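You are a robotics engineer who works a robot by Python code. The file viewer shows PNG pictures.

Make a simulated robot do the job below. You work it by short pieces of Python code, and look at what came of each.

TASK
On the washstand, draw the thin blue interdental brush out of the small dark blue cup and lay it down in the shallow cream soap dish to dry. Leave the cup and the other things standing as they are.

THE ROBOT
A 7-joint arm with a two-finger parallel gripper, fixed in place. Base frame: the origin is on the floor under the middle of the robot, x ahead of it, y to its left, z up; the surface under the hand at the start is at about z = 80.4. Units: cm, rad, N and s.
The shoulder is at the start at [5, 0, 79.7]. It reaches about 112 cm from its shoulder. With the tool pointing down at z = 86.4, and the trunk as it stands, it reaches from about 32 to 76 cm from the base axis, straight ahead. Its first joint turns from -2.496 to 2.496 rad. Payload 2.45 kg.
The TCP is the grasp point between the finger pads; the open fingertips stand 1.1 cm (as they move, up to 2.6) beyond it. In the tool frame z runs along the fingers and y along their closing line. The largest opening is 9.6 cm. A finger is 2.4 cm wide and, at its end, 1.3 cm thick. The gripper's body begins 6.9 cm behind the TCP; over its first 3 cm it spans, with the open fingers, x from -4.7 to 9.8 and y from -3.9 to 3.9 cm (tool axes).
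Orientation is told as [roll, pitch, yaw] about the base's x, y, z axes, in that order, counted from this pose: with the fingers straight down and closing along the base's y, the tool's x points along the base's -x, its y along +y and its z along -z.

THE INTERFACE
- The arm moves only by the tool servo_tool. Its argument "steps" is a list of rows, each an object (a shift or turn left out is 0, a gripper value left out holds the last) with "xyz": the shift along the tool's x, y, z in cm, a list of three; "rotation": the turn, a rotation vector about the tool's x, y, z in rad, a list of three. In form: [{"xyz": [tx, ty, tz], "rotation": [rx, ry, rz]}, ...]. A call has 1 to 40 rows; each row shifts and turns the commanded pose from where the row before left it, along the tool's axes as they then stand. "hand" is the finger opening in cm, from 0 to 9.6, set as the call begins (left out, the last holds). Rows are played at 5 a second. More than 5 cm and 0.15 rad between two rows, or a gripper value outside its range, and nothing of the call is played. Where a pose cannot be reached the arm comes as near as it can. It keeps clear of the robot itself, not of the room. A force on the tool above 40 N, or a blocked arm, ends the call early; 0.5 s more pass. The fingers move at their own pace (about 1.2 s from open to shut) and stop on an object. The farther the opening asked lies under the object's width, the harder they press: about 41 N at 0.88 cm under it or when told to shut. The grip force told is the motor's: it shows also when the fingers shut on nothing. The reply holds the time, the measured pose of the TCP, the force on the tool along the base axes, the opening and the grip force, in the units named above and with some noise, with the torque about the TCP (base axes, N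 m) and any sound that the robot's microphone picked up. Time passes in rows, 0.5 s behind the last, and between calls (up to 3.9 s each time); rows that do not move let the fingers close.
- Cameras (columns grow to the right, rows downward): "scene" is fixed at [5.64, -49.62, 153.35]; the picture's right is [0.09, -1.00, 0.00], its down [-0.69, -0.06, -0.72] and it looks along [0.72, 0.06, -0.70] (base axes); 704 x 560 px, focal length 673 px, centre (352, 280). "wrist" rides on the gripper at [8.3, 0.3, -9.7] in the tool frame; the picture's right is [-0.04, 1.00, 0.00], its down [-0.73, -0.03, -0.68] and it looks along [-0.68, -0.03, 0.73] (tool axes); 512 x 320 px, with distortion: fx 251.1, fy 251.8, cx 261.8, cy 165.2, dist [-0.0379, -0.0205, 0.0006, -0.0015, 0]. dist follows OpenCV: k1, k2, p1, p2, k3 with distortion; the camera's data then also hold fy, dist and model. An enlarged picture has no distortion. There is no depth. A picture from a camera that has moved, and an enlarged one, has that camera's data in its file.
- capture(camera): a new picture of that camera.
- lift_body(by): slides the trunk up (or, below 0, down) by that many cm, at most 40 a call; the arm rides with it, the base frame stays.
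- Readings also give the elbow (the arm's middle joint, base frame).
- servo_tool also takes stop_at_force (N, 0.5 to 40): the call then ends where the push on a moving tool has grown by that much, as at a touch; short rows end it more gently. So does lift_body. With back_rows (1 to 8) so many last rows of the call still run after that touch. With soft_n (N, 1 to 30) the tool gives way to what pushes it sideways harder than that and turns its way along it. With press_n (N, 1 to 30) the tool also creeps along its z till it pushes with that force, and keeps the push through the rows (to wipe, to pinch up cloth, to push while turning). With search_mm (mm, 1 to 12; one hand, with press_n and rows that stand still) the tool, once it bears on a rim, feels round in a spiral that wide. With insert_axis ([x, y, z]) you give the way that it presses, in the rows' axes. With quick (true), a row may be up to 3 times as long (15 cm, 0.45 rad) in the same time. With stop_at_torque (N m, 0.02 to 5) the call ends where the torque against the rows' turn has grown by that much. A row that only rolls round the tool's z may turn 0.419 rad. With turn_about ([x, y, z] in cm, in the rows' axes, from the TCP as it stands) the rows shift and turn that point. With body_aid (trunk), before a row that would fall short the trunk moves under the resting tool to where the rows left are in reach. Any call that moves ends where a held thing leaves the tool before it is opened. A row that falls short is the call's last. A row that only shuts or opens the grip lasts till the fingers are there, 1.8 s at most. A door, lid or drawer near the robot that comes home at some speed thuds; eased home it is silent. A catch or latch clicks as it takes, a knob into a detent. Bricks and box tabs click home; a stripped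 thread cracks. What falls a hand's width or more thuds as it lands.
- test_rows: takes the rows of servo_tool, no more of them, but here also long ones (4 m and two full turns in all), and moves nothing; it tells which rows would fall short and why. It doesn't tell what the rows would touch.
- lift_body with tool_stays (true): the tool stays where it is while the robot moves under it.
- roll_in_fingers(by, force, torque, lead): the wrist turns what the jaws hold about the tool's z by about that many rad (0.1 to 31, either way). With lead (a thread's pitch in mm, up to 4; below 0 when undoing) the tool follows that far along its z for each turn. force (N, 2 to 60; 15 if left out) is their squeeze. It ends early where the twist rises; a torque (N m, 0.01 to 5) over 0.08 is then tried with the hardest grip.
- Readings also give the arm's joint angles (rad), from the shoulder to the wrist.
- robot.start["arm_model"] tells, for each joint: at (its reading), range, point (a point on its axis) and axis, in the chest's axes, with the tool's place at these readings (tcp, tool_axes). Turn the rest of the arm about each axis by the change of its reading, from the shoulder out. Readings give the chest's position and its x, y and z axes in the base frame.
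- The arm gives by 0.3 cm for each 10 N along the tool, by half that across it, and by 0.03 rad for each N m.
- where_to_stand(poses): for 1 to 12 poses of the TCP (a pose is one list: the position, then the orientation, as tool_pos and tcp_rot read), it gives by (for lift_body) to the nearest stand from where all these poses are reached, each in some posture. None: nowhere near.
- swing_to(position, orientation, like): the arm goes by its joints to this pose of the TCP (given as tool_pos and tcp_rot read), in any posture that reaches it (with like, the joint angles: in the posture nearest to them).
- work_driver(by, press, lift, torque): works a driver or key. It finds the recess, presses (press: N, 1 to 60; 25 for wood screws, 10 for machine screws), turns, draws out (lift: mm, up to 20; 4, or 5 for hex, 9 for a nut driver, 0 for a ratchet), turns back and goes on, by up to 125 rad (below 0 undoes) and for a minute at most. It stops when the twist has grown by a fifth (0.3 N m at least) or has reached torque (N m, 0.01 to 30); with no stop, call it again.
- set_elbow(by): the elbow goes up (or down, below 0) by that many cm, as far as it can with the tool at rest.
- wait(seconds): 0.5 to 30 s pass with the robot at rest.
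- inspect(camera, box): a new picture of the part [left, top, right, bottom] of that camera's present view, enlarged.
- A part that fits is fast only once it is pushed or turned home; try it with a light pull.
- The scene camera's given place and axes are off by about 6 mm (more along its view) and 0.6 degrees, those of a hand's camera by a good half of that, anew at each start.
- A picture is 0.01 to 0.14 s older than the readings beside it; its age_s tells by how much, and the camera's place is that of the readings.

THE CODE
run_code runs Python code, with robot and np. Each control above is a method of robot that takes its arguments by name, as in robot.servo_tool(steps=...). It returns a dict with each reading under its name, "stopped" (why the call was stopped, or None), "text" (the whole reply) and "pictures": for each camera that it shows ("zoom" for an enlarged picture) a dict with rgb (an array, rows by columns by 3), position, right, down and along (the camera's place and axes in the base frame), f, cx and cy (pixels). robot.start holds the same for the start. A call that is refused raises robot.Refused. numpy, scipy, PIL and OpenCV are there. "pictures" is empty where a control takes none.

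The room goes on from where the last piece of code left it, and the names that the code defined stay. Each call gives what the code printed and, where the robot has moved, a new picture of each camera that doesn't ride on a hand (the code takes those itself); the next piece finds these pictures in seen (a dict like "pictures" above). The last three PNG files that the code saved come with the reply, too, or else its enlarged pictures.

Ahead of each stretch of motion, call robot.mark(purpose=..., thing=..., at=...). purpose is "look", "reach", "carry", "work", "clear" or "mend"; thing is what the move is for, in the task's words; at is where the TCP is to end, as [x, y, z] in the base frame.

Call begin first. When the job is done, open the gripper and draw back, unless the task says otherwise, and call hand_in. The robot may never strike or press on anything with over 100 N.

Request:
begin()

```text
The code runs in /workdir/runs/start0.
clock: 0.0
tool_pos: [54.46, -31.92, 106.83]
tcp_rot: [-0.001, 0.001, 0.0]
ft_force: [0.7, -0.3, 0.4]
moment: [0.0, -0.03, 0.01]
gripper_width: 9.62
grip_force: 0.1
joint angles: [0.48, 0.25, 0.049, 0.087, -0.08, 0.681, -0.583]
elbow: [35.77, -19.41, 128.82]
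trunk travel left (down, up): [-45.7, 18.3]
chest position: [-0.04, -0.0, 88.23]
chest axes: [[1.0, 0.0, 0.0], [0.0, 1.0, 0.0], [0.0, 0.0, 1.0]]
at 0 s; pictures: scene
```

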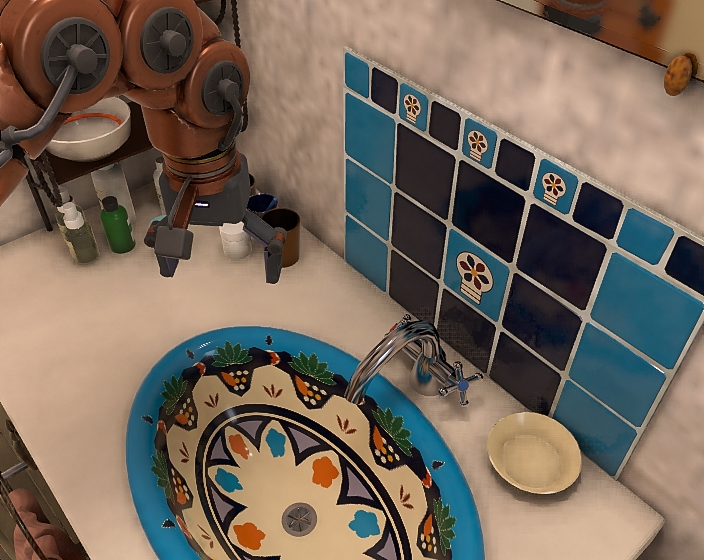

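```python
from PIL import Image
print(robot.start.keys())
print(robot.start['arm_model'])
def save(p,name,scale=1):
    im=Image.fromarray(p['rgb'])
    if scale!=1: im=im.resize((int(im.width*scale),int(im.height*scale)),Image.LANCZOS)
    im.save(name)
def info(p): return {k:v for k,v in p.items() if k!='rgb'}
r=robot.capture(camera='wrist'); w0=r['pictures']['wrist']; print(info(w0)); save(w0,'w0.png',2)
r=robot.inspect(camera='scene',box=[200,160,340,280]); z0=r['pictures']['zoom']; print(info(z0)); save(z0,'z0.png')
r=robot.inspect(camera='scene',box=[460,390,610,510]); z1=r['pictures']['zoom']; print(info(z1)); save(z1,'z1.png')
s0=robot.start['pictures']['scene']; print(info(s0))
```

```text
dict_keys(['stopped', 'text', 'clock', 'tool_pos', 'tcp_rot', 'ft_force', 'moment', 'gripper_width', 'grip_force', 'joint angles', 'elbow', 'trunk travel left (down, up)', 'chest position', 'chest axes', 'pictures', 'arm_model'])
{'at': [0.48031, 0.24993, 0.04904, 0.08674, -0.08046, 0.6805, -0.58364], 'range': [[-2.46091, 2.46091], [-0.41888, 0.64577], [-0.62832, 0.62832], [-0.29671, 0.64577], [-2.86234, 2.86234], [-0.68068, 0.68068], [-3.00197, 3.00197]], 'point': [[5.0, 0.0, -8.49], [9.49, -2.34, 12.88], [17.75, -7.03, 23.07], [35.39, -19.25, 40.66], [40.58, -22.68, 43.82], [54.52, -31.89, 39.75], [54.52, -31.89, 33.75]], 'axis': [[0.0, 0.0, -1.0], [1.3861, 2.6606, 0.0], [1.298, -0.6763, -1.363], [2.0759, 3.4072, 0.2864], [0.7438, -0.4912, 0.4533], [1.6534, 2.5033, 0.0], [-0.0001, 0.0001, -1.0]], 'slides': [False, False, False, False, False, False, False], 'tcp': [54.52, -31.89, 18.59], 'tool_axes': [[-1.0, 0.0001, 0.0001], [0.0001, 1.0, 0.0001], [-0.0001, 0.0001, -1.0]]}
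{'position': array([ 46.18, -31.63, 116.61]), 'right': array([ 3.920e-02,  9.992e-01, -6.000e-04]), 'down': array([ 0.7341, -0.0284,  0.6784]), 'along': array([ 0.6779, -0.027 , -0.7346]), 'f': 251.1, 'cx': 261.8, 'cy': 165.2, 'fy': 251.8, 'dist': array([-0.0379, -0.0205,  0.0006, -0.0015,  0.    ]), 'model': 'radial', 'age_s': 0.097}
{'position': array([  5.64, -49.62, 153.35]), 'right': array([ 0.0874, -0.9962,  0.    ]), 'down': array([-0.693 , -0.0608, -0.7184]), 'along': array([ 0.7157,  0.0628, -0.6956]), 'f': 3140.4, 'cx': 734.7, 'cy': 560.0, 'age_s': 0.093}
{'position': array([  5.64, -49.62, 153.35]), 'right': array([ 0.0874, -0.9962,  0.    ]), 'down': array([-0.693 , -0.0608, -0.7184]), 'along': array([ 0.7157,  0.0628, -0.6956]), 'f': 3140.4, 'cx': -502.0, 'cy': -513.3, 'age_s': 0.093}
{'position': array([  5.64, -49.62, 153.35]), 'right': array([ 0.0874, -0.9962,  0.    ]), 'down': array([-0.693 , -0.0608, -0.7184]), 'along': array([ 0.7157,  0.0628, -0.6956]), 'f': 672.9, 'cx': 352.0, 'cy': 280.0, 'age_s': 0.093}
at 0 s; pictures: w0.png, z0.png, z1.png
```

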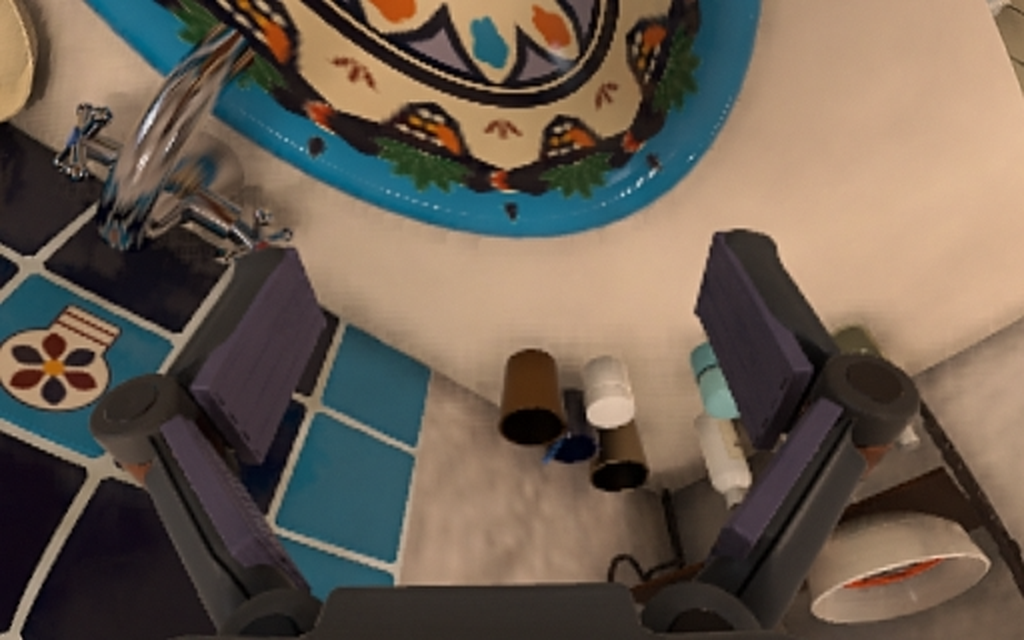

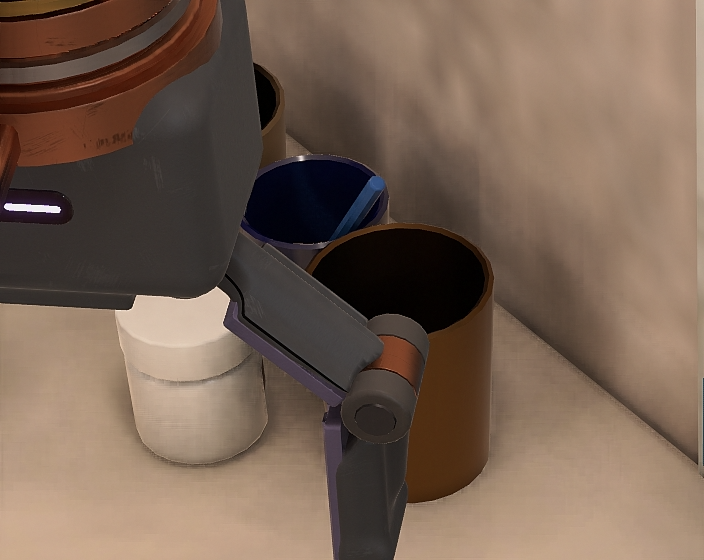

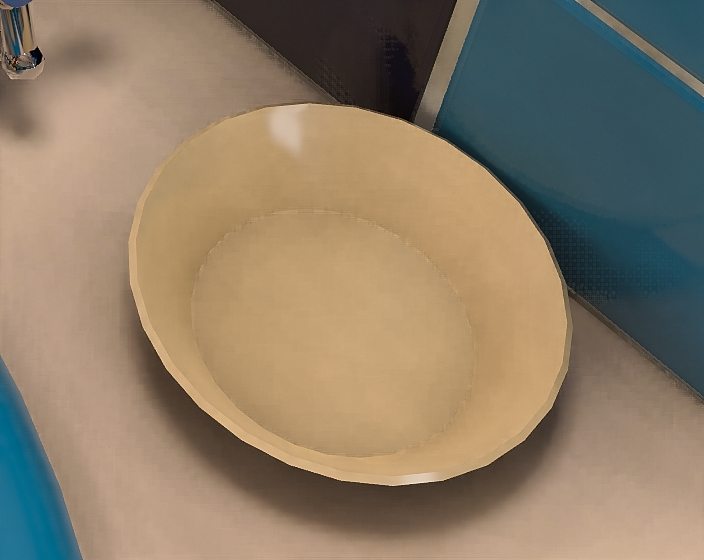

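```python
r=robot.inspect(camera='wrist',box=[240,180,336,250]); zw=r['pictures']['zoom']; print(info(zw),zw['rgb'].shape); save(zw,'zw.png',2)
r=robot.inspect(camera='scene',box=[235,175,305,231]); zs=r['pictures']['zoom']; print(info(zs)); save(zs,'zs.png')
r=robot.inspect(camera='wrist',box=[200,130,512,320]); zw2=r['pictures']['zoom']; print(info(zw2)); save(zw2,'zw2.png',2)
```

```text
{'position': array([ 46.18, -31.63, 116.61]), 'right': array([ 3.920e-02,  9.992e-01, -6.000e-04]), 'down': array([ 0.7341, -0.0284,  0.6784]), 'along': array([ 0.6779, -0.027 , -0.7346]), 'f': 1139.4, 'cx': 135.3, 'cy': -67.3, 'age_s': 0.097} (320, 512, 3)
{'position': array([  5.64, -49.62, 153.35]), 'right': array([ 0.0874, -0.9962,  0.    ]), 'down': array([-0.693 , -0.0608, -0.7184]), 'along': array([ 0.7157,  0.0628, -0.6956]), 'f': 6729.4, 'cx': 1172.0, 'cy': 1050.0, 'age_s': 0.093}
{'position': array([ 46.18, -31.63, 116.61]), 'right': array([ 3.920e-02,  9.992e-01, -6.000e-04]), 'down': array([ 0.7341, -0.0284,  0.6784]), 'along': array([ 0.6779, -0.027 , -0.7346]), 'f': 359.8, 'cx': 90.0, 'cy': 57.7, 'age_s': 0.097}
at 0 s; pictures: zw.png, zs.png, zw2.png
```

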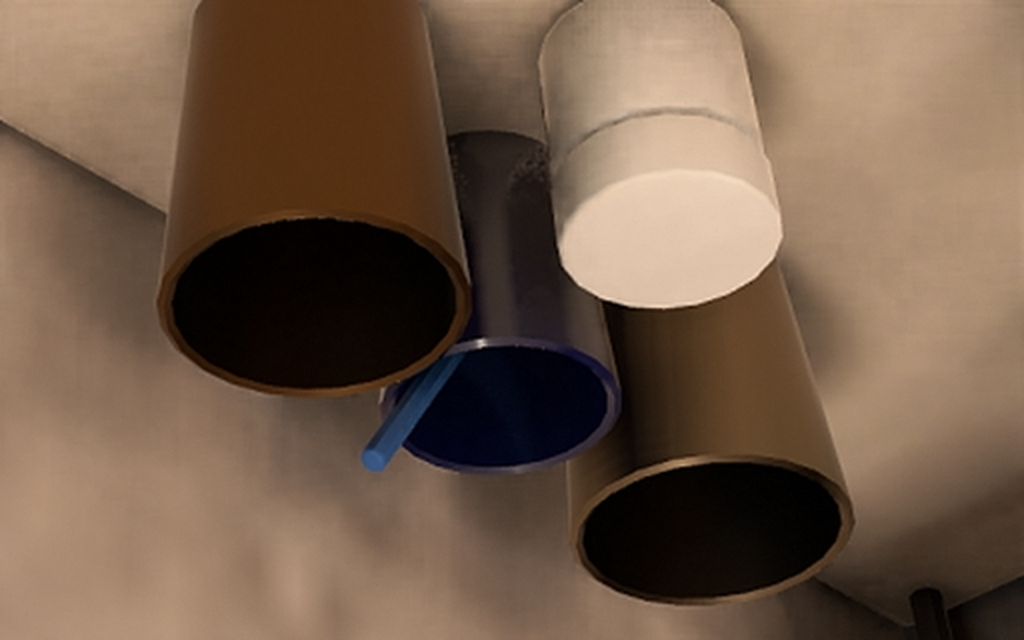

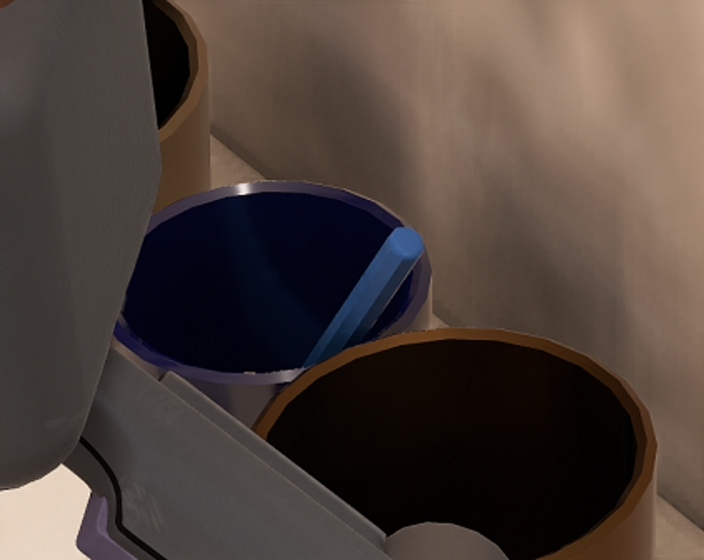

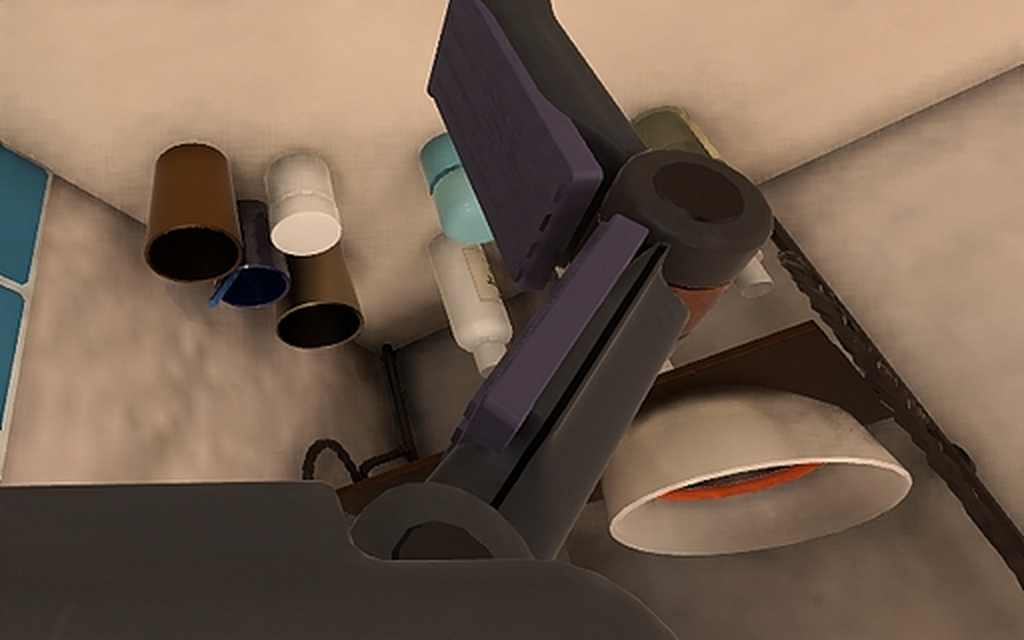

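```python
import cv2
from scipy.spatial.transform import Rotation as Rot
from scipy.optimize import least_squares
np.set_printoptions(precision=3,suppress=True,linewidth=150)
def ray(p,u,v):
    if 'dist' in p:
        K=np.array([[p['f'],0,p['cx']],[0,p['fy'],p['cy']],[0,0,1]])
        x,y=cv2.undistortPoints(np.array([[[u,v]]],float),K,np.array(p['dist']))[0,0]
    else:
        x=(u-p['cx'])/p['f']; y=(v-p['cy'])/p['f']
    d=x*np.array(p['right'])+y*np.array(p['down'])+np.array(p['along'])
    return np.array(p['position'],float), d/np.linalg.norm(d)
def proj(p,X):
    X=np.atleast_2d(X)-p['position']
    c=np.stack([X@p['right'],X@p['down'],X@p['along']],1)
    if 'dist' in p:
        K=np.array([[p['f'],0,p['cx']],[0,p['fy'],p['cy']],[0,0,1]])
        return cv2.projectPoints(c,np.zeros(3),np.zeros(3),K,np.array(p['dist']))[0][:,0]
    return np.stack([p['cx']+p['f']*c[:,0]/c[:,2],p['cy']+p['f']*c[:,1]/c[:,2]],1)
def tri(*rs):
    A=np.zeros((3,3));b=np.zeros(3)
    for o,d in rs:
        M=np.eye(3)-np.outer(d,d);A+=M;b+=M@o
    X=np.linalg.solve(A,b)
    return X,[round(float(np.linalg.norm(np.cross(X-o,d))),2) for o,d in rs]
def onz(r,z):
    o,d=r; return o+d*(z-o[2])/d[2]
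print('tip',tri(ray(zw,374/2,460/2),ray(zs,405,241)))
print('blue rim c',tri(ray(zw,500/2,405/2),ray(zs,273,282)))
print('brown rim c',tri(ray(zw,313/2,303/2),ray(z0,399,281)))
print('white top',tri(ray(zw,670/2,238/2),ray(z0,187,308)))
print('tile corner bottom',tri(ray(w0,431/2,372/2),ray(s0,345,259)))
print('tile corner 2',tri(ray(w0,416/2,452/2),ray(s0,344,210)))
for u,v in [(345,259),(615,479),(664,520),(627,560),(0,245),(0,400),(80,555)]:
    print(u,v,onz(ray(s0,u,v),80.4))
print('dish',onz(ray(z1,332,333),81),onz(ray(z1,350,295),84))
print('brown bottom front', onz(ray(z0,415,502),80.4), onz(ray(zw2,193/2,142/2),80.4))
print('white bottom front', onz(ray(z0,200,464),80.4), onz(ray(zw2,296/2,152/2),80.4))
```

```text
tip (array([ 85.441, -31.086,  91.605]), [0.12, 0.12])
blue rim c (array([ 88.09 , -28.306,  88.617]), [0.12, 0.12])
brown rim c (array([ 82.27 , -32.205,  90.149]), [0.13, 0.13])
white top (array([ 82.053, -25.226,  88.839]), [0.03, 0.03])
tile corner bottom (array([ 81.352, -41.897,  84.061]), [0.06, 0.06])
tile corner 2 (array([ 81.44 , -41.864,  93.198]), [0.27, 0.27])
345 259 [ 85.443 -41.486  80.4  ]
615 479 [ 49.417 -77.299  80.4  ]
664 520 [ 44.655 -81.87   80.4  ]
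627 560 [ 39.606 -76.732  80.4  ]
0 245 [83.887 15.445 80.4  ]
0 400 [54.03   1.133 80.4  ]
80 555 [ 34.929 -17.124  80.4  ]
dish [ 50.566 -67.37   81.   ] [ 49.828 -67.193  84.   ]
brown bottom front [ 82.575 -31.943  80.4  ] [ 82.197 -32.14   80.4  ]
white bottom front [ 83.828 -24.25   80.4  ] [ 83.495 -24.771  80.4  ]
at 0 s; pictures: none, as the robot has not moved
```

```python
print('brown bottom front', tri(ray(z0,415,502),ray(zw2,193/2,142/2)))
print('white bottom front', tri(ray(z0,200,464),ray(zw2,296/2,152/2)))
r=robot.inspect(camera='wrist',box=[0,0,200,160]); zw3=r['pictures']['zoom']; print(info(zw3)); save(zw3,'zw3.png',2)
r=robot.inspect(camera='scene',box=[330,280,620,510]); zs3=r['pictures']['zoom']; print(info(zs3)); save(zs3,'zs3.png',1.5)
r=robot.inspect(camera='scene',box=[0,0,380,300]); zs4=r['pictures']['zoom']; print(info(zs4)); save(zs4,'zs4.png',1.5)
```

```text
brown bottom front (array([ 81.518, -32.148,  81.244]), [0.12, 0.12])
white bottom front (array([ 80.2  , -25.398,  83.692]), [0.07, 0.07])
{'position': array([ 46.18, -31.63, 116.61]), 'right': array([ 0.039,  0.999, -0.001]), 'down': array([ 0.734, -0.028,  0.678]), 'along': array([ 0.678, -0.027, -0.735]), 'f': 397.1, 'cx': 564.3, 'cy': 328.2, 'age_s': 0.097}
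{'position': array([  5.64, -49.62, 153.35]), 'right': array([ 0.087, -0.996,  0.   ]), 'down': array([-0.693, -0.061, -0.718]), 'along': array([ 0.716,  0.063, -0.696]), 'f': 1633.6, 'cx': 53.4, 'cy': 0.8, 'age_s': 0.093}
{'position': array([  5.64, -49.62, 153.35]), 'right': array([ 0.087, -0.996,  0.   ]), 'down': array([-0.693, -0.061, -0.718]), 'along': array([ 0.716,  0.063, -0.696]), 'f': 1246.7, 'cx': 652.1, 'cy': 518.7, 'age_s': 0.093}
at 0 s; pictures: zw3.png, zs3.png, zs4.png
```

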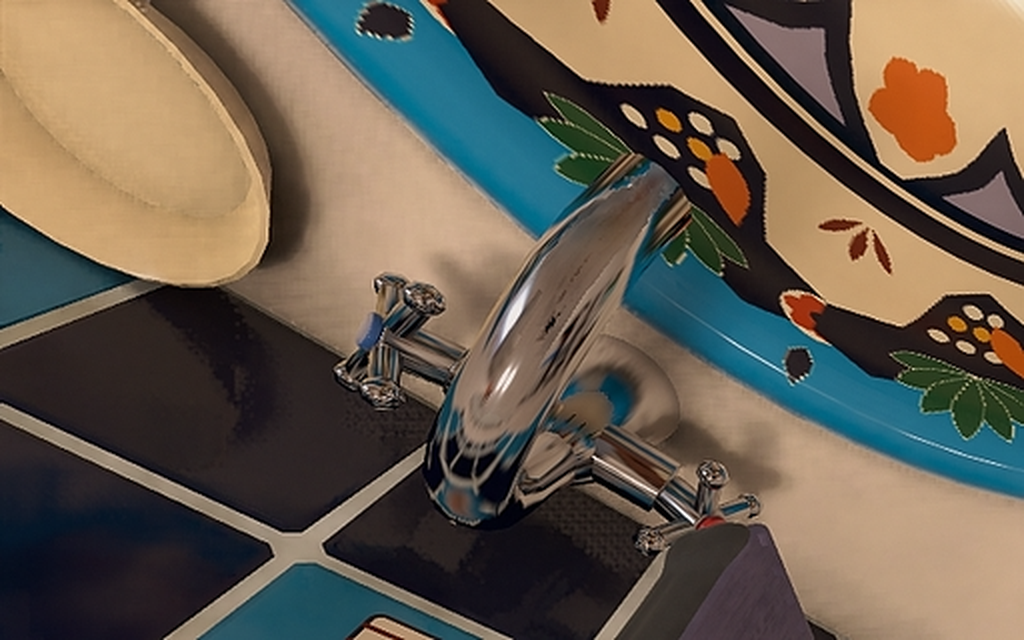

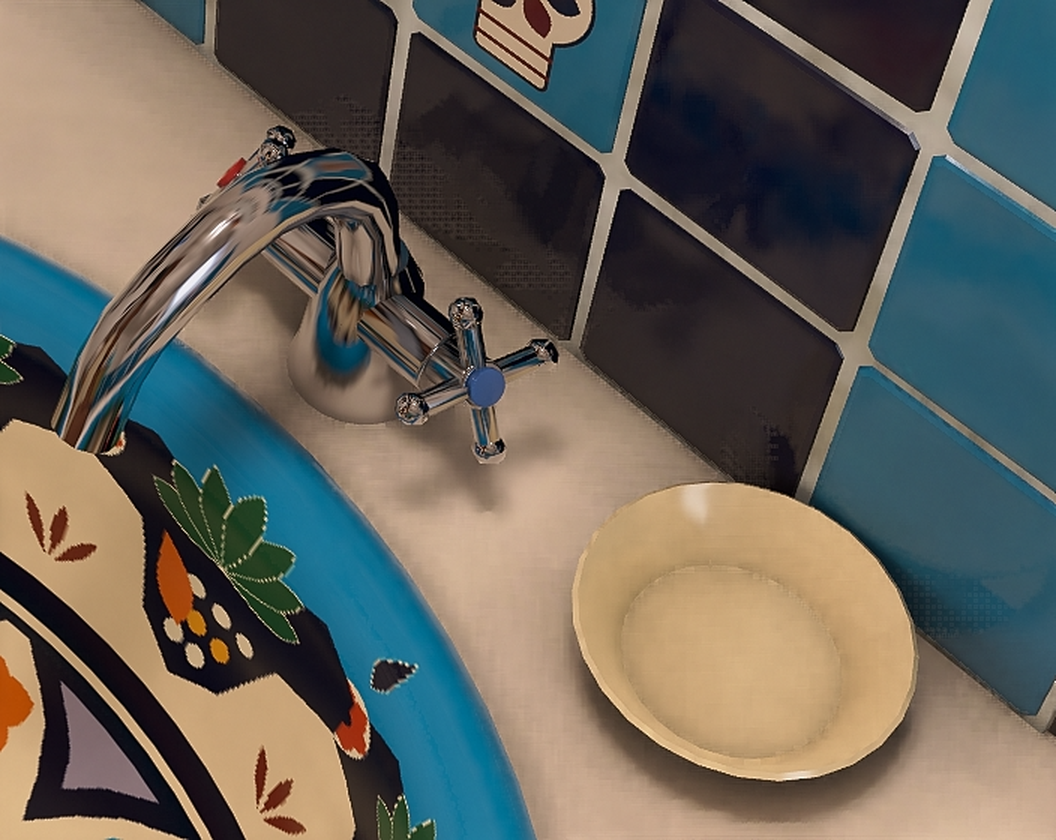

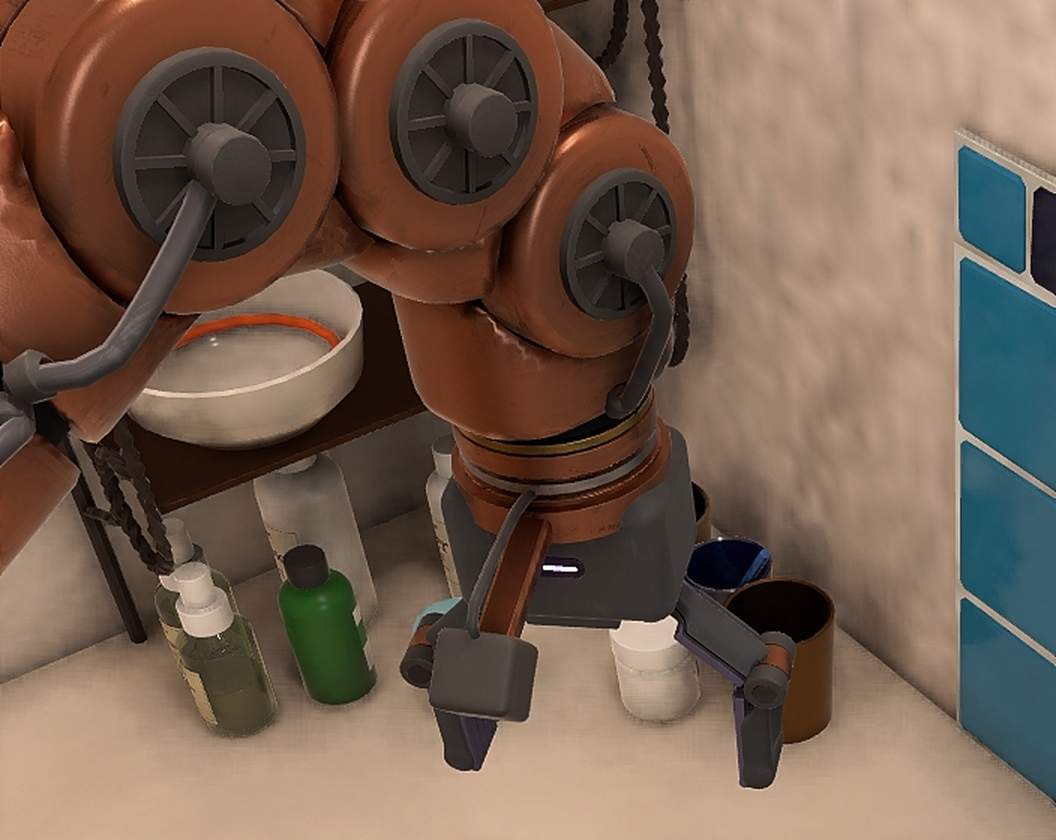

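```python
pairs={'junc':((298,546),(615,170)),'drop':((385,20),(393,675)),'cap':((370,331),(485,385)),
'dot':((669,120),(219,650)),'dot2':((699,149),(196,622)),'leaf':((857,246),(58,525)),'spout':((660,180),(88,440))}
for k,(a,b) in pairs.items():
    print(k,tri(ray(zw3,a[0]/2,a[1]/2),ray(zs3,b[0]/1.5,b[1]/1.5)))
for z in (80.4,82,84):
    print(z,[onz(ray(s0,u,v),z) for u,v in [(345,259),(615,479),(664,520)]])
print(robot.where_to_stand(poses=[[85,-31,91,0,0,0]]))
for p in (-0.3,-0.5,-0.7,-0.9):
    print(p,robot.where_to_stand(poses=[[85,-31,91,0,p,0]])['text'])
```

```text
junc (array([ 61.67 , -62.575,  92.603]), [0.01, 0.01])
drop (array([ 47.554, -55.958,  83.541]), [0.0, 0.0])
cap (array([ 55.598, -58.577,  88.455]), [0.04, 0.04])
dot (array([ 51.283, -50.483,  78.16 ]), [0.05, 0.05])
dot2 (array([ 52.304, -49.64 ,  78.207]), [0.07, 0.07])
leaf (array([ 56.457, -44.4  ,  77.308]), [0.07, 0.07])
spout (array([ 51.285, -45.822,  89.698]), [0.06, 0.06])
80.4 [array([ 85.443, -41.486,  80.4  ]), array([ 49.417, -77.299,  80.4  ]), array([ 44.655, -81.87 ,  80.4  ])]
82 [array([ 83.693, -41.664,  82.   ]), array([ 48.456, -76.692,  82.   ]), array([ 43.799, -81.163,  82.   ])]
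84 [array([ 81.505, -41.887,  84.   ]), array([ 47.256, -75.933,  84.   ]), array([ 42.73 , -80.279,  84.   ])]
{'stopped': None, 'text': 'by: None', 'by': None, 'pictures': {}}
-0.3 by: None
-0.5 by: None
-0.7 by: 10.0
-0.9 by: 10.0
at 0 s; pictures: scene
```

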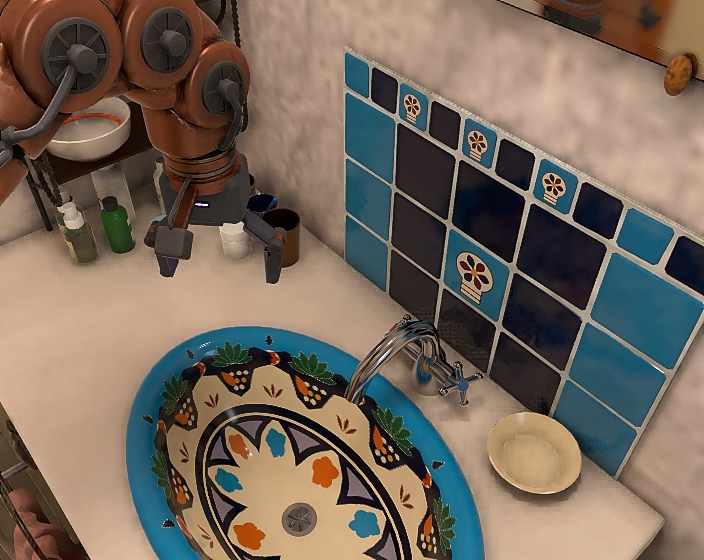

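```python
AM=robot.start['arm_model']
R0=np.diag([-1.,1,-1])
def rpy2R(a): return Rot.from_euler('xyz',a).as_matrix()@R0
def R2rpy(R): return Rot.from_matrix(R@R0).as_euler('xyz')
def fk(q,chest=np.array([-0.04,0,88.23])):
    R=np.eye(3);t=np.zeros(3);pts=[]
    for i in range(7):
        p=np.array(AM['point'][i]);pts.append(R@p+t+chest)
        Ri=Rot.from_rotvec(np.array(AM['axis'][i])*(q[i]-AM['at'][i])).as_matrix()
        t=R@(p-Ri@p)+t;R=R@Ri
    return R@np.array(AM['tcp'])+t+chest,R@np.array(AM['tool_axes']).T,np.array(pts)
def circ_res(p,pts,c,r):
    out=[]
    th=np.linspace(0,2*np.pi,1441)
    uv=proj(p,np.stack([c[0]+r*np.cos(th),c[1]+r*np.sin(th),np.full_like(th,c[2])],1))
    for q in pts:
        P=onz(ray(p,*q),c[2]); s=np.sign(np.linalg.norm(P[:2]-c[:2])-r)
        out.append(s*np.min(np.linalg.norm(uv-q,axis=1))/p['f']*np.linalg.norm(np.array(c)-p['position']))
    return out
def fitc(obs,x0):
    f=lambda x: np.concatenate([circ_res(p,pts,x[:3],x[3]) for p,pts in obs])
    s=least_squares(f,x0,diff_step=1e-4); return s.x,np.abs(s.fun).max()
blue_w=np.array([(380,410),(420,458),(500,474),(570,461),(621,405),(590,359),(510,338)])/2
blue_s=np.array([(285,180),(200,193),(370,199),(420,238),(431,275),(250,384),(170,372),(115,325)])
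print('blue',fitc([(zw,blue_w),(zs,blue_s)],[88,-28.3,88.6,2.5]))
br_w=np.array([(157,303),(200,240),(315,208),(420,235),(471,300),(420,372),(315,398),(210,372)])/2
br_s=np.array([(470,327),(370,337),(300,375),(255,428),(570,346),(635,395),(657,450),(635,520)])
print('brown',fitc([(zw,br_w),(zs,br_s)],[82.3,-32.2,90.1,2.95]))
d_w=np.array([(271,190),(262,258),(205,288),(130,275),(60,243),(0,207),(215,75),(160,10)])/2
d_s=np.array([(310,103),(200,130),(140,205),(129,270),(165,365),(250,445),(390,486),(490,463),(556,395),(572,320),(540,225),(450,140)])
print('dish',fitc([(zw3,d_w),(z1,d_s)],[48.5,-66.7,86,5.7]))
print('brush low',tri(ray(zw,455/2,357/2),ray(zs,322,365)))
# brush line by plane intersection
def plane(p,a,b):
    o,d1=ray(p,*a);_,d2=ray(p,*b);n=np.cross(d1,d2);return n/np.linalg.norm(n)
n1=plane(zw,(374/2,460/2),(455/2,357/2));n2=plane(zs,(405,243),(322,362))
d=np.cross(n1,n2);print(np.linalg.norm(d),d/np.linalg.norm(d))
for off in (0,5,10,15):
    for uv in [(497,0),(704,85),(680,75)]:
        o,dd=ray(s0,*uv);n=np.array([1,-1,0])/2**.5
        print(off,o+dd*((125.5/2**.5-off)-o@n)/(dd@n),end=' ')
    print()
```

```text
blue (array([ 87.977, -28.29 ,  88.748,   2.55 ]), np.float64(0.14275680849234346))
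brown (array([ 82.266, -32.182,  90.17 ,   3.058]), np.float64(0.13685777779955496))
dish (array([ 49.428, -66.874,  85.067,   5.492]), np.float64(0.465899567735442))
brush low (array([ 86.412, -29.33 ,  88.452]), [0.03, 0.03])
0.15968258799671486 [-0.421 -0.402  0.813]
0 [ 68.146 -57.354 129.111] 0 [ 53.816 -71.684 128.947] 0 [ 55.209 -70.291 128.973] 
5 [ 61.853 -56.575 131.551] 5 [ 48.966 -69.463 131.404] 5 [ 50.219 -68.21  131.427] 
10 [ 55.561 -55.797 133.991] 10 [ 44.116 -67.242 133.86 ] 10 [ 45.229 -66.129 133.881] 
15 [ 49.268 -55.018 136.431] 15 [ 39.266 -65.021 136.317] 15 [ 40.239 -64.048 136.335]
at 0 s; pictures: none, as the robot has not moved
```

```python
T=np.array([85.44,-31.09,91.6]); D=np.array([0.40,0.40,-0.825]);D/=np.linalg.norm(D)
cyl={'blue':(87.98,-28.29,88.7,2.55),'brown':(82.27,-32.18,90.17,3.06),'white':(82.05,-25.23,88.9,2.3)}
print('brown2',onz(ray(zw,712/2,530/2),89),onz(ray(zw,712/2,530/2),90))
cyl['brown2']=(90.5,-23.3,90,3.0)
def dcyl(P,c):
    dr=np.hypot(P[:,0]-c[0],P[:,1]-c[1])-c[3];dz=P[:,2]-c[2]
    return np.where((dr<0)&(dz<0),np.maximum(dr,dz),np.hypot(np.maximum(dr,0),np.maximum(dz,0)))
def box(x,y,z,s=0.3):
    g=[np.linspace(a,b,max(2,int(abs(b-a)/s)+1)) for a,b in (x,y,z)]
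    return np.stack(np.meshgrid(*g),-1).reshape(-1,3)
def fingers(w,tip=2.6):
    return np.vstack([box((-1.2,1.2),(s*w/2,s*(w/2+1.3)),(-2,tip)) for s in (1,-1)]+[box((-1.5,1.5),(s*w/2,s*(w/2+2.6)),(-7,-1.0),0.5) for s in (1,-1)])
body=box((-4.7,9.8),(-3.9,3.9),(-10,-6.9),0.7)
def graspR(az,e,D):
    z=np.array([np.cos(e)*np.cos(az),np.cos(e)*np.sin(az),-np.sin(e)])
    y=np.cross(z,D);y/=np.linalg.norm(y);x=np.cross(y,z)
    return np.stack([x,y,z],1)
lo=np.array(AM['range'])[:,0];hi=np.array(AM['range'])[:,1]
def ik(P,R,q0=None,chest=np.array([-0.04,0,88.23])):
    q0=np.clip(AM['at'] if q0 is None else q0,lo+1e-3,hi-1e-3)
    def f(q):
        p,r,_=fk(q,chest);return np.concatenate([p-P,30*Rot.from_matrix(r@R.T).as_rotvec(),0.02*(q-q0)])
    s=least_squares(f,q0,bounds=(lo,hi));return s.x,np.linalg.norm(s.fun[:6])
for az in (-40,-20,0,10,20,30):
  for e in (20,30,40,50):
    R=graspR(np.radians(az),np.radians(e),D);dl=R.T@D
    # brush leaves the pad at its lower front corner, L from the tip
    L=1.6;P=T+L*D-R@np.array([0.9,0,2.6])
    F=P+fingers(1.8)@R.T;B=P+body@R.T
    q,err=ik(P,R);pts=fk(q)[2]
    print(az,e,'th %.0f'%np.degrees(np.arccos(dl[2])),{k:round(float(dcyl(F,c).min()),2) for k,c in cyl.items() if k in('blue','brown')},'body %.1f'%min(dcyl(B,c).min() for c in cyl.values()),'wallB %.1f wrist %.1f'%(((125-B[:,0]+B[:,1])/2**.5).min(),(124.5-pts[5,0]+pts[5,1])/2**.5),'ik %.2f'%err,q.round(2))
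```

```text
brown2 [ 92.444 -23.491  89.   ] [ 90.769 -23.786  90.   ]
-40 20 th 71 {'blue': 1.23, 'brown': -0.91} body 1.8 wallB 12.5 wrist 27.6 ik 0.00 [ 0.11  0.58  0.05 -0.26 -0.48  0.43  0.99]
-40 30 th 63 {'blue': 1.24, 'brown': -0.82} body 2.6 wallB 10.8 wrist 25.7 ik 0.00 [ 0.09  0.54  0.07 -0.21 -0.4   0.46  1.01]
-40 40 th 55 {'blue': 1.26, 'brown': -0.86} body 3.7 wallB 8.8 wrist 23.8 ik 0.58 [ 0.26  0.47 -0.03 -0.1  -0.37  0.44  1.18]
-40 50 th 48 {'blue': 1.28, 'brown': -0.83} body 5.0 wallB 6.9 wrist 23.3 ik 3.02 [ 0.28  0.46 -0.02 -0.1  -0.27  0.49  1.23]
-20 20 th 60 {'blue': 1.26, 'brown': -1.07} body 2.6 wallB 10.7 wrist 25.4 ik 0.00 [ 0.3   0.42  0.12  0.11  0.54  0.09 -0.02]
-20 30 th 52 {'blue': 1.28, 'brown': -0.88} body 3.4 wallB 9.9 wrist 23.7 ik 0.00 [0.04 0.42 0.25 0.02 0.1  0.25 0.43]
-20 40 th 45 {'blue': 1.3, 'brown': -0.88} body 4.4 wallB 8.1 wrist 21.5 ik 0.00 [ 0.17  0.45  0.14 -0.08  0.04  0.4   0.7 ]
-20 50 th 38 {'blue': 1.32, 'brown': -0.84} body 5.5 wallB 6.1 wrist 21.1 ik 2.26 [ 0.35  0.46  0.01 -0.11  0.01  0.48  0.95]
0 20 th 49 {'blue': 1.3, 'brown': -0.88} body 3.1 wallB 7.2 wrist 20.9 ik 0.00 [ 0.08  0.49  0.36 -0.04  0.9   0.33 -0.47]
0 30 th 41 {'blue': 1.33, 'brown': -0.8} body 3.6 wallB 6.5 wrist 19.5 ik 0.00 [ 0.37  0.45  0.13 -0.01  0.61  0.33 -0.11]
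0 40 th 33 {'blue': 1.35, 'brown': -0.84} body 4.3 wallB 5.9 wrist 19.1 ik 1.19 [ 0.44  0.47  0.05 -0.1   0.4   0.44  0.35]
0 50 th 27 {'blue': 1.37, 'brown': -0.83} body 5.4 wallB 4.9 wrist 19.5 ik 3.54 [ 0.42  0.46  0.04 -0.1   0.29  0.49  0.64]
10 20 th 44 {'blue': 1.33, 'brown': -0.69} body 2.9 wallB 5.5 wrist 18.3 ik 0.30 [ 0.52  0.51  0.09 -0.07  0.95  0.36 -0.5 ]
10 30 th 36 {'blue': 1.36, 'brown': -0.55} body 3.4 wallB 4.8 wrist 18.2 ik 1.25 [ 0.5   0.49  0.08 -0.08  0.72  0.41 -0.2 ]
10 40 th 28 {'blue': 1.39, 'brown': -0.64} body 4.1 wallB 4.2 wrist 18.5 ik 2.84 [ 0.47  0.47  0.06 -0.09  0.54  0.46  0.1 ]
10 50 th 22 {'blue': 1.4, 'brown': -0.78} body 5.2 wallB 4.3 wrist 19.0 ik 4.83 [ 0.45  0.46  0.05 -0.1   0.41  0.5   0.48]
20 20 th 40 {'blue': 1.35, 'brown': -0.35} body 2.7 wallB 4.1 wrist 18.0 ik 2.85 [ 0.54  0.51  0.1  -0.05  1.07  0.4  -0.77]
20 30 th 31 {'blue': 1.38, 'brown': -0.25} body 3.3 wallB 3.3 wrist 17.9 ik 3.57 [ 0.52  0.49  0.09 -0.07  0.84  0.43 -0.49]
20 40 th 23 {'blue': 1.42, 'brown': -0.33} body 4.0 wallB 2.6 wrist 18.2 ik 4.81 [ 0.49  0.47  0.08 -0.08  0.66  0.47 -0.18]
20 50 th 16 {'blue': 1.44, 'brown': -0.74} body 5.0 wallB 2.6 wrist 18.7 ik 6.45 [ 0.47  0.46  0.06 -0.09  0.5   0.51  0.27]
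30 20 th 37 {'blue': 1.38, 'brown': 0.04} body 2.8 wallB 2.9 wrist 17.7 ik 5.57 [ 0.56  0.51  0.11 -0.04  1.13  0.44 -1.03]
30 30 th 28 {'blue': 1.41, 'brown': 0.16} body 3.3 wallB 2.3 wrist 17.7 ik 6.04 [ 0.54  0.49  0.1  -0.06  0.93  0.46 -0.8 ]
30 40 th 18 {'blue': 1.45, 'brown': 0.1} body 4.0 wallB 1.5 wrist 18.0 ik 6.95 [ 0.51  0.47  0.09 -0.08  0.74  0.5  -0.52]
30 50 th 11 {'blue': 1.47, 'brown': -0.43} body 4.9 wallB 0.9 wrist 18.4 ik 8.27 [ 0.48  0.46  0.07 -0.09  0.58  0.53 -0.02]
at 0 s; pictures: none, as the robot has not moved
```

```python
def Raz(az,e,tilt=0):
    az,e,tilt=np.radians([az,e,tilt])
    z=np.array([np.cos(e)*np.cos(az),np.cos(e)*np.sin(az),-np.sin(e)])
    y=np.array([-np.sin(az),np.cos(az),0]);x=np.cross(y,z)
    return np.stack([x,y,z],1)@Rot.from_rotvec([0,0,tilt]).as_matrix()
for dz in (-10,0,6,12,18):
  ch=np.array([-0.04,0,88.23+dz])
  for az,e in ((0,20),(0,30),(10,15),(10,25),(15,20),(20,15),(20,25)):
    R=Raz(az,e);P=T+1.5*D-R@np.array([0.9,0,2.6])
    q,err=ik(P,R,q0=np.array([.5,.49,.08,-.08,.8,.4,-.4]),chest=ch);pts=fk(q,ch)[2]
    print(dz,az,e,'%.2f'%err,q.round(2),pts[3].round(0),pts[5].round(0))
for az,e in ((0,20),(0,30),(5,25),(10,15),(10,25),(15,20),(20,15)):
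    R=Raz(az,e);P=T+1.5*D-R@np.array([0.9,0,2.6])
    print(az,e,robot.where_to_stand(poses=[list(P)+list(R2rpy(R))])['by'])
```

```text
-10 0 20 0.00 [ 0.77  0.41 -0.13 -0.    0.73  0.28 -0.64] [ 42. -26. 101.] [ 64. -30.  99.]
-10 0 30 0.00 [ 0.48  0.43  0.04 -0.09  0.48  0.43 -0.47] [ 45. -23.  99.] [ 66. -30. 103.]
-10 10 15 0.00 [ 0.55  0.48  0.07 -0.1   0.92  0.39 -0.8 ] [ 42. -28.  93.] [ 64. -34.  97.]
-10 10 25 1.02 [ 0.5   0.44  0.09 -0.08  0.75  0.42 -0.74] [ 43. -26.  97.] [ 64. -33. 101.]
-10 15 20 1.59 [ 0.52  0.46  0.1  -0.06  0.92  0.41 -0.91] [ 42. -28.  96.] [ 63. -35.  99.]
-10 20 15 2.51 [ 0.54  0.47  0.11 -0.04  1.1   0.41 -1.09] [ 41. -29.  95.] [ 63. -36.  97.]
-10 20 25 3.42 [ 0.52  0.45  0.1  -0.07  0.88  0.45 -0.91] [ 42. -28.  97.] [ 63. -35. 100.]
0 0 20 0.00 [ 0.88  0.48 -0.21 -0.03  0.69  0.25 -0.66] [ 42. -27. 103.] [ 64. -30.  99.]
0 0 30 0.00 [ 0.6   0.45 -0.03 -0.01  0.58  0.31 -0.64] [ 44. -25. 107.] [ 66. -30. 103.]
0 10 15 0.00 [ 0.56  0.54  0.07 -0.1   1.03  0.35 -0.98] [ 42. -28.  96.] [ 64. -34.  97.]
0 10 25 0.44 [ 0.51  0.5   0.08 -0.08  0.82  0.39 -0.87] [ 43. -27. 101.] [ 65. -34. 101.]
0 15 20 1.31 [ 0.53  0.51  0.1  -0.06  1.02  0.38 -1.07] [ 42. -28.  99.] [ 64. -35.  99.]
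0 20 15 2.48 [ 0.55  0.52  0.11 -0.03  1.2   0.38 -1.28] [ 41. -29.  98.] [ 63. -36.  98.]
0 20 25 2.89 [ 0.53  0.5   0.1  -0.06  0.95  0.42 -1.05] [ 42. -28. 101.] [ 64. -35. 101.]
6 0 20 0.00 [ 0.87  0.53 -0.2  -0.07  0.64  0.26 -0.66] [ 42. -27. 103.] [ 64. -30.  99.]
6 0 30 0.00 [ 0.62  0.49 -0.05 -0.03  0.6   0.3  -0.68] [ 44. -25. 108.] [ 66. -30. 103.]
6 10 15 0.56 [ 0.53  0.55  0.11 -0.04  1.2   0.32 -1.28] [ 41. -28. 100.] [ 63. -34.  97.]
6 10 25 0.77 [ 0.52  0.53  0.08 -0.07  0.87  0.36 -0.95] [ 43. -27. 103.] [ 65. -34. 101.]
6 15 20 1.80 [ 0.54  0.54  0.1  -0.05  1.08  0.36 -1.18] [ 41. -28. 102.] [ 63. -35. 100.]
6 20 15 3.09 [ 0.55  0.55  0.11 -0.03  1.27  0.37 -1.4 ] [ 40. -29. 101.] [ 62. -36.  98.]
6 20 25 3.20 [ 0.54  0.53  0.1  -0.06  0.99  0.4  -1.13] [ 42. -28. 103.] [ 63. -35. 101.]
12 0 20 0.00 [ 0.51  0.61  0.05 -0.17  0.73  0.32 -0.68] [ 42. -24.  99.] [ 64. -30.  99.]
12 0 30 0.00 [ 0.46  0.57  0.06 -0.13  0.59  0.35 -0.62] [ 44. -24. 104.] [ 66. -30. 103.]
12 10 15 1.76 [ 0.52  0.58  0.11 -0.02  1.32  0.3  -1.45] [ 40. -28. 102.] [ 62. -33.  98.]
12 10 25 1.62 [ 0.52  0.56  0.08 -0.07  0.93  0.34 -1.04] [ 42. -27. 105.] [ 64. -33. 102.]
12 15 20 2.78 [ 0.54  0.57  0.1  -0.05  1.14  0.34 -1.29] [ 41. -28. 104.] [ 63. -34. 100.]
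12 20 15 4.17 [ 0.55  0.58  0.12 -0.02  1.34  0.35 -1.54] [ 40. -29. 103.] [ 61. -35.  99.]
12 20 25 3.99 [ 0.54  0.56  0.09 -0.06  1.03  0.38 -1.22] [ 41. -28. 105.] [ 63. -35. 102.]
18 0 20 1.13 [ 0.51  0.61  0.06 -0.09  0.95  0.25 -1.01] [ 41. -25. 105.] [ 63. -30. 100.]
18 0 30 1.10 [ 0.48  0.58  0.05 -0.09  0.65  0.3  -0.74] [ 43. -24. 108.] [ 65. -30. 103.]
18 10 15 3.42 [ 0.5   0.61  0.12  0.01  1.52  0.28 -1.73] [ 40. -27. 106.] [ 61. -32.  99.]
18 10 25 2.98 [ 0.52  0.59  0.08 -0.07  0.97  0.31 -1.12] [ 41. -26. 107.] [ 63. -32. 102.]
18 15 20 4.25 [ 0.53  0.6   0.1  -0.04  1.21  0.32 -1.41] [ 40. -28. 106.] [ 61. -33. 101.]
18 20 15 5.69 [ 0.54  0.6   0.12 -0.    1.43  0.34 -1.68] [ 39. -28. 106.] [ 60. -34.  99.]
18 20 25 5.25 [ 0.54  0.59  0.09 -0.05  1.07  0.35 -1.3 ] [ 40. -28. 108.] [ 62. -34. 103.]
0 20 0.0
0 30 0.0
5 25 0.0
10 15 0.0
10 25 0.0
15 20 0.0
20 15 0.0
at 0 s; pictures: scene
```

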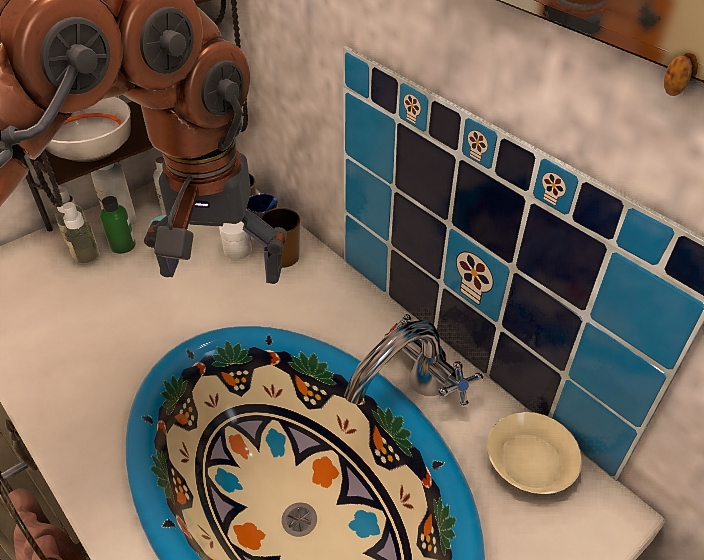

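```python
cur={'P':np.array(robot.start['tool_pos']),'R':rpy2R(robot.start['tcp_rot'])}
def rows_from(poses,P0=None,R0_=None):
    P=cur['P'] if P0 is None else P0;R=cur['R'] if R0_ is None else R0_
    out=[]
    for Pn,Rn in poses:
        out.append({'xyz':[float(v) for v in R.T@(Pn-P)],'rotation':[float(v) for v in Rot.from_matrix(R.T@Rn).as_rotvec()]})
        P,R=Pn,Rn
    return out
for az,e in ((0,30),(10,25),(10,35),(15,25),(20,15),(20,25),(25,20),(30,20)):
    R=Raz(az,e);P=T+1.5*D-R@np.array([0.9,0,2.6])
    r=robot.test_rows(steps=rows_from([(P-10*R[:,2],R),(P,R)]))
    print(az,e,r['text'])
rng=np.random.default_rng(0)
R=Raz(20,15);P=T+1.5*D-R@np.array([0.9,0,2.6])
for i in range(12):
    q,err=ik(P,R,q0=rng.uniform(lo,hi)*[.3,1,1,1,1,1,1]);print(round(err,2),q.round(2))
```

```text
0 30 every row is in reach
10 25 every row is in reach
10 35 every row is in reach
15 25 every row is in reach
20 15 every row is in reach
20 25 every row is in reach
25 20 every row is in reach
30 20 every row is in reach
2.48 [ 0.55  0.52  0.11 -0.03  1.2   0.38 -1.28]
18.12 [ 1.19  0.42 -0.63  0.24 -2.86  0.2  -3.  ]
23.31 [ 0.27  0.64  0.02 -0.16 -2.86 -0.2  -3.  ]
2.61 [ 0.54  0.52 -0.1   0.04 -1.79 -0.21  1.64]
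2.61 [ 0.54  0.52 -0.1   0.04 -1.79 -0.21  1.64]
2.61 [ 0.54  0.52 -0.1   0.04 -1.79 -0.21  1.64]
18.12 [ 1.19  0.42 -0.63  0.24 -2.86  0.2  -3.  ]
18.12 [ 1.19  0.42 -0.63  0.24 -2.86  0.2  -3.  ]
23.31 [ 0.27  0.64  0.02 -0.16 -2.86 -0.2  -3.  ]
2.48 [ 0.55  0.52  0.11 -0.03  1.2   0.38 -1.28]
2.61 [ 0.54  0.52 -0.1   0.04 -1.79 -0.21  1.64]
2.61 [ 0.54  0.52 -0.1   0.04 -1.79 -0.21  1.64]
at 0 s; pictures: scene
```

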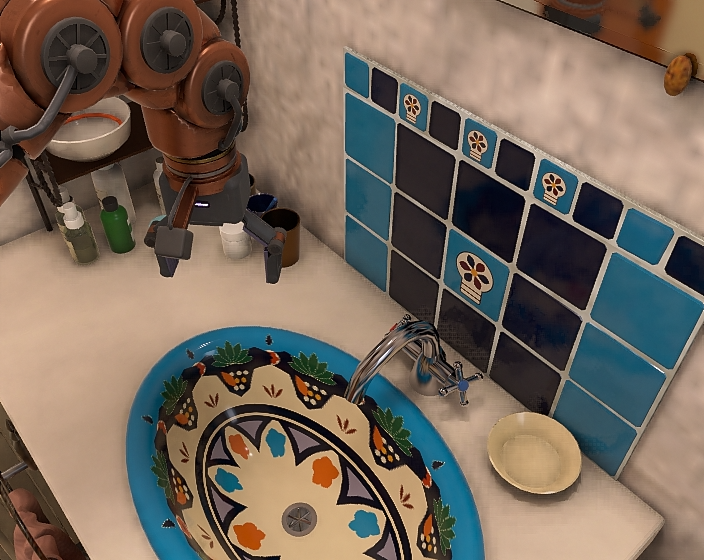

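```python
for az in (0,10,20,30,40):
  for e in (20,30,40,50):
    R=Raz(az,e);P=T+1.5*D-R@np.array([0.9,0,2.6])
    r=robot.test_rows(steps=rows_from([(P-10*R[:,2],R),(P,R)]))
    print(az,e,r['text'][:200])
```

```text
0 20 every row is in reach
0 30 every row is in reach
0 40 every row is in reach
0 50 every row is in reach
10 20 every row is in reach
10 30 every row is in reach
10 40 every row is in reach
10 50 every row is in reach
20 20 every row is in reach
20 30 every row is in reach
20 40 every row is in reach
20 50 would fall short: row 1, 2 (row 1: the arm can't take that pose from this posture; short by 2.1 cm and 0.07 rad; the last pose is in reach with the trunk moved by 10.0 cm; with body_aid the robot look
30 20 every row is in reach
30 30 every row is in reach
30 40 would fall short: row 1, 2 (row 1: the arm can't take that pose from this posture; short by 1.3 cm and 0.052 rad; no clear posture reaches the last pose from here; it does with the tool turned by [-0.
30 50 would fall short: row 1, 2 (row 1: joint 6 at its end (1 is at the shoulder); short by 9.9 cm and 0.332 rad; no clear posture reaches the last pose from here; it does with the tool turned by [-0.175, 
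40 20 would fall short: row 1, 2 (row 1: the arm can't take that pose from this posture; short by 2.3 cm and 0.122 rad; no clear posture reaches the last pose from here; it does with the tool turned by [-0.
40 30 would fall short: row 1, 2 (row 1: the arm can't take that pose from this posture; short by 4.9 cm and 0.227 rad; no clear posture reaches the last pose from here; it does with the tool turned by [-0.
40 40 would fall short: row 1, 2 (row 1: joint 6 at its end (1 is at the shoulder); short by 9.9 cm and 0.419 rad; no clear posture reaches the last pose from here; it does with the tool turned by [-0.122, 
40 50 would fall short: row 1, 2 (row 1: joint 6 at its end (1 is at the shoulder); short by 15.5 cm and 0.559 rad; no clear posture reaches the last pose from here; it does with the tool turned by [-0.314,
at 0 s; pictures: scene
```

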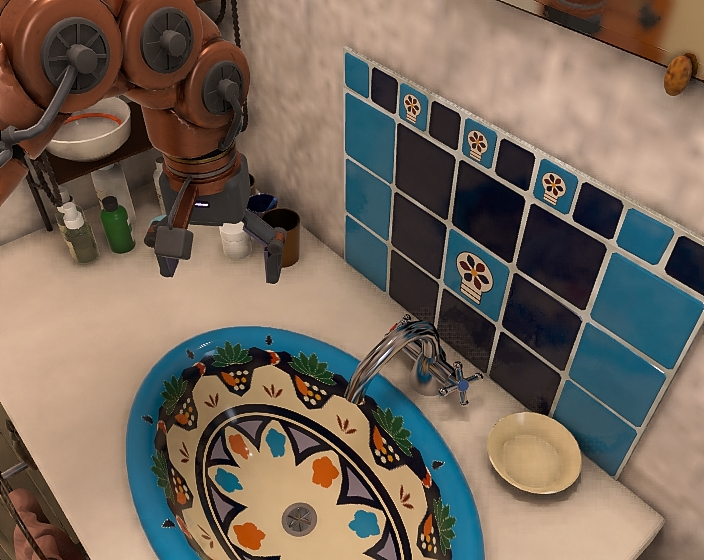

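```python
def onplane(r,n,c):
    o,d=r;n=np.array(n,float);return o+d*(c-o@n)/(d@n)
for uv in [(330,150),(260,170),(200,210),(130,280)]:
    print('tap',onplane(ray(zs3,uv[0]/1.5,uv[1]/1.5),[1,1,0],5.5))
for uv in [(495,300),(700,468),(290,132)]:
    X=onz(ray(z0,*uv),82.8);print('wall',X,X[0]-X[1])
Rg=graspR(np.radians(25),np.radians(27),D);print(Rg,np.degrees(np.arcsin(Rg[2,1])))
Rg=Raz(25,27,-13);print(Rg,Rg.T@D)
Pg=T+1.5*D-Rg@np.array([0.9,0,2.6]);Ppre=Pg-9*Rg[:,2]+[0,0,1.0];print(Pg,Ppre)
from scipy.spatial.transform import Slerp
def ease(n):
    t=np.arange(1,n+1)/n;return 0.5-0.5*np.cos(np.pi*t)
def line(P,R,n,P0=None,Ra=None):
    P0=cur['P'] if P0 is None else P0;Ra=cur['R'] if Ra is None else Ra
    sl=Slerp([0,1],Rot.from_matrix([Ra,R]))
    return [(P0+(P-P0)*s,sl(min(s,1)).as_matrix()) for s in ease(n)]
def go(poses,**kw):
    r=robot.servo_tool(steps=rows_from(poses),**kw)
    print(r['text'])
    if r['stopped'] is None: cur['P'],cur['R']=poses[-1]
    else: cur['P'],cur['R']=np.array(r['tool_pos']),rpy2R(r['tcp_rot'])
    print('err',np.array(r['tool_pos'])-poses[-1][0],Rot.from_matrix(rpy2R(r['tcp_rot'])@poses[-1][1].T).as_rotvec())
    return r
path=line(Ppre,Rg,15);rows=rows_from(path)
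print(max(np.linalg.norm(r['rotation']) for r in rows),robot.test_rows(steps=rows)['text'])
```

```text
tap [ 58.405 -52.905  96.203]
tap [ 56.209 -50.709  97.478]
tap [ 54.464 -48.964  97.442]
tap [ 52.508 -47.008  96.303]
wall [ 90.639 -33.664  82.8  ] 124.30278385291916
wall [ 82.516 -41.714  82.8  ] 124.23003553450053
wall [ 99.807 -24.578  82.8  ] 124.38488767743436
[[-0.537 -0.243  0.808]
 [ 0.152  0.914  0.377]
 [-0.83   0.325 -0.454]] 18.97000554754164
[[-0.306 -0.504  0.808]
 [-0.391  0.84   0.377]
 [-0.868 -0.2   -0.454]] [0.437 0.299 0.848]
[ 84.216 -31.117  92.325] [ 76.948 -34.506  97.411]
0.1324589984082114 every row is in reach
at 0 s; pictures: scene
```

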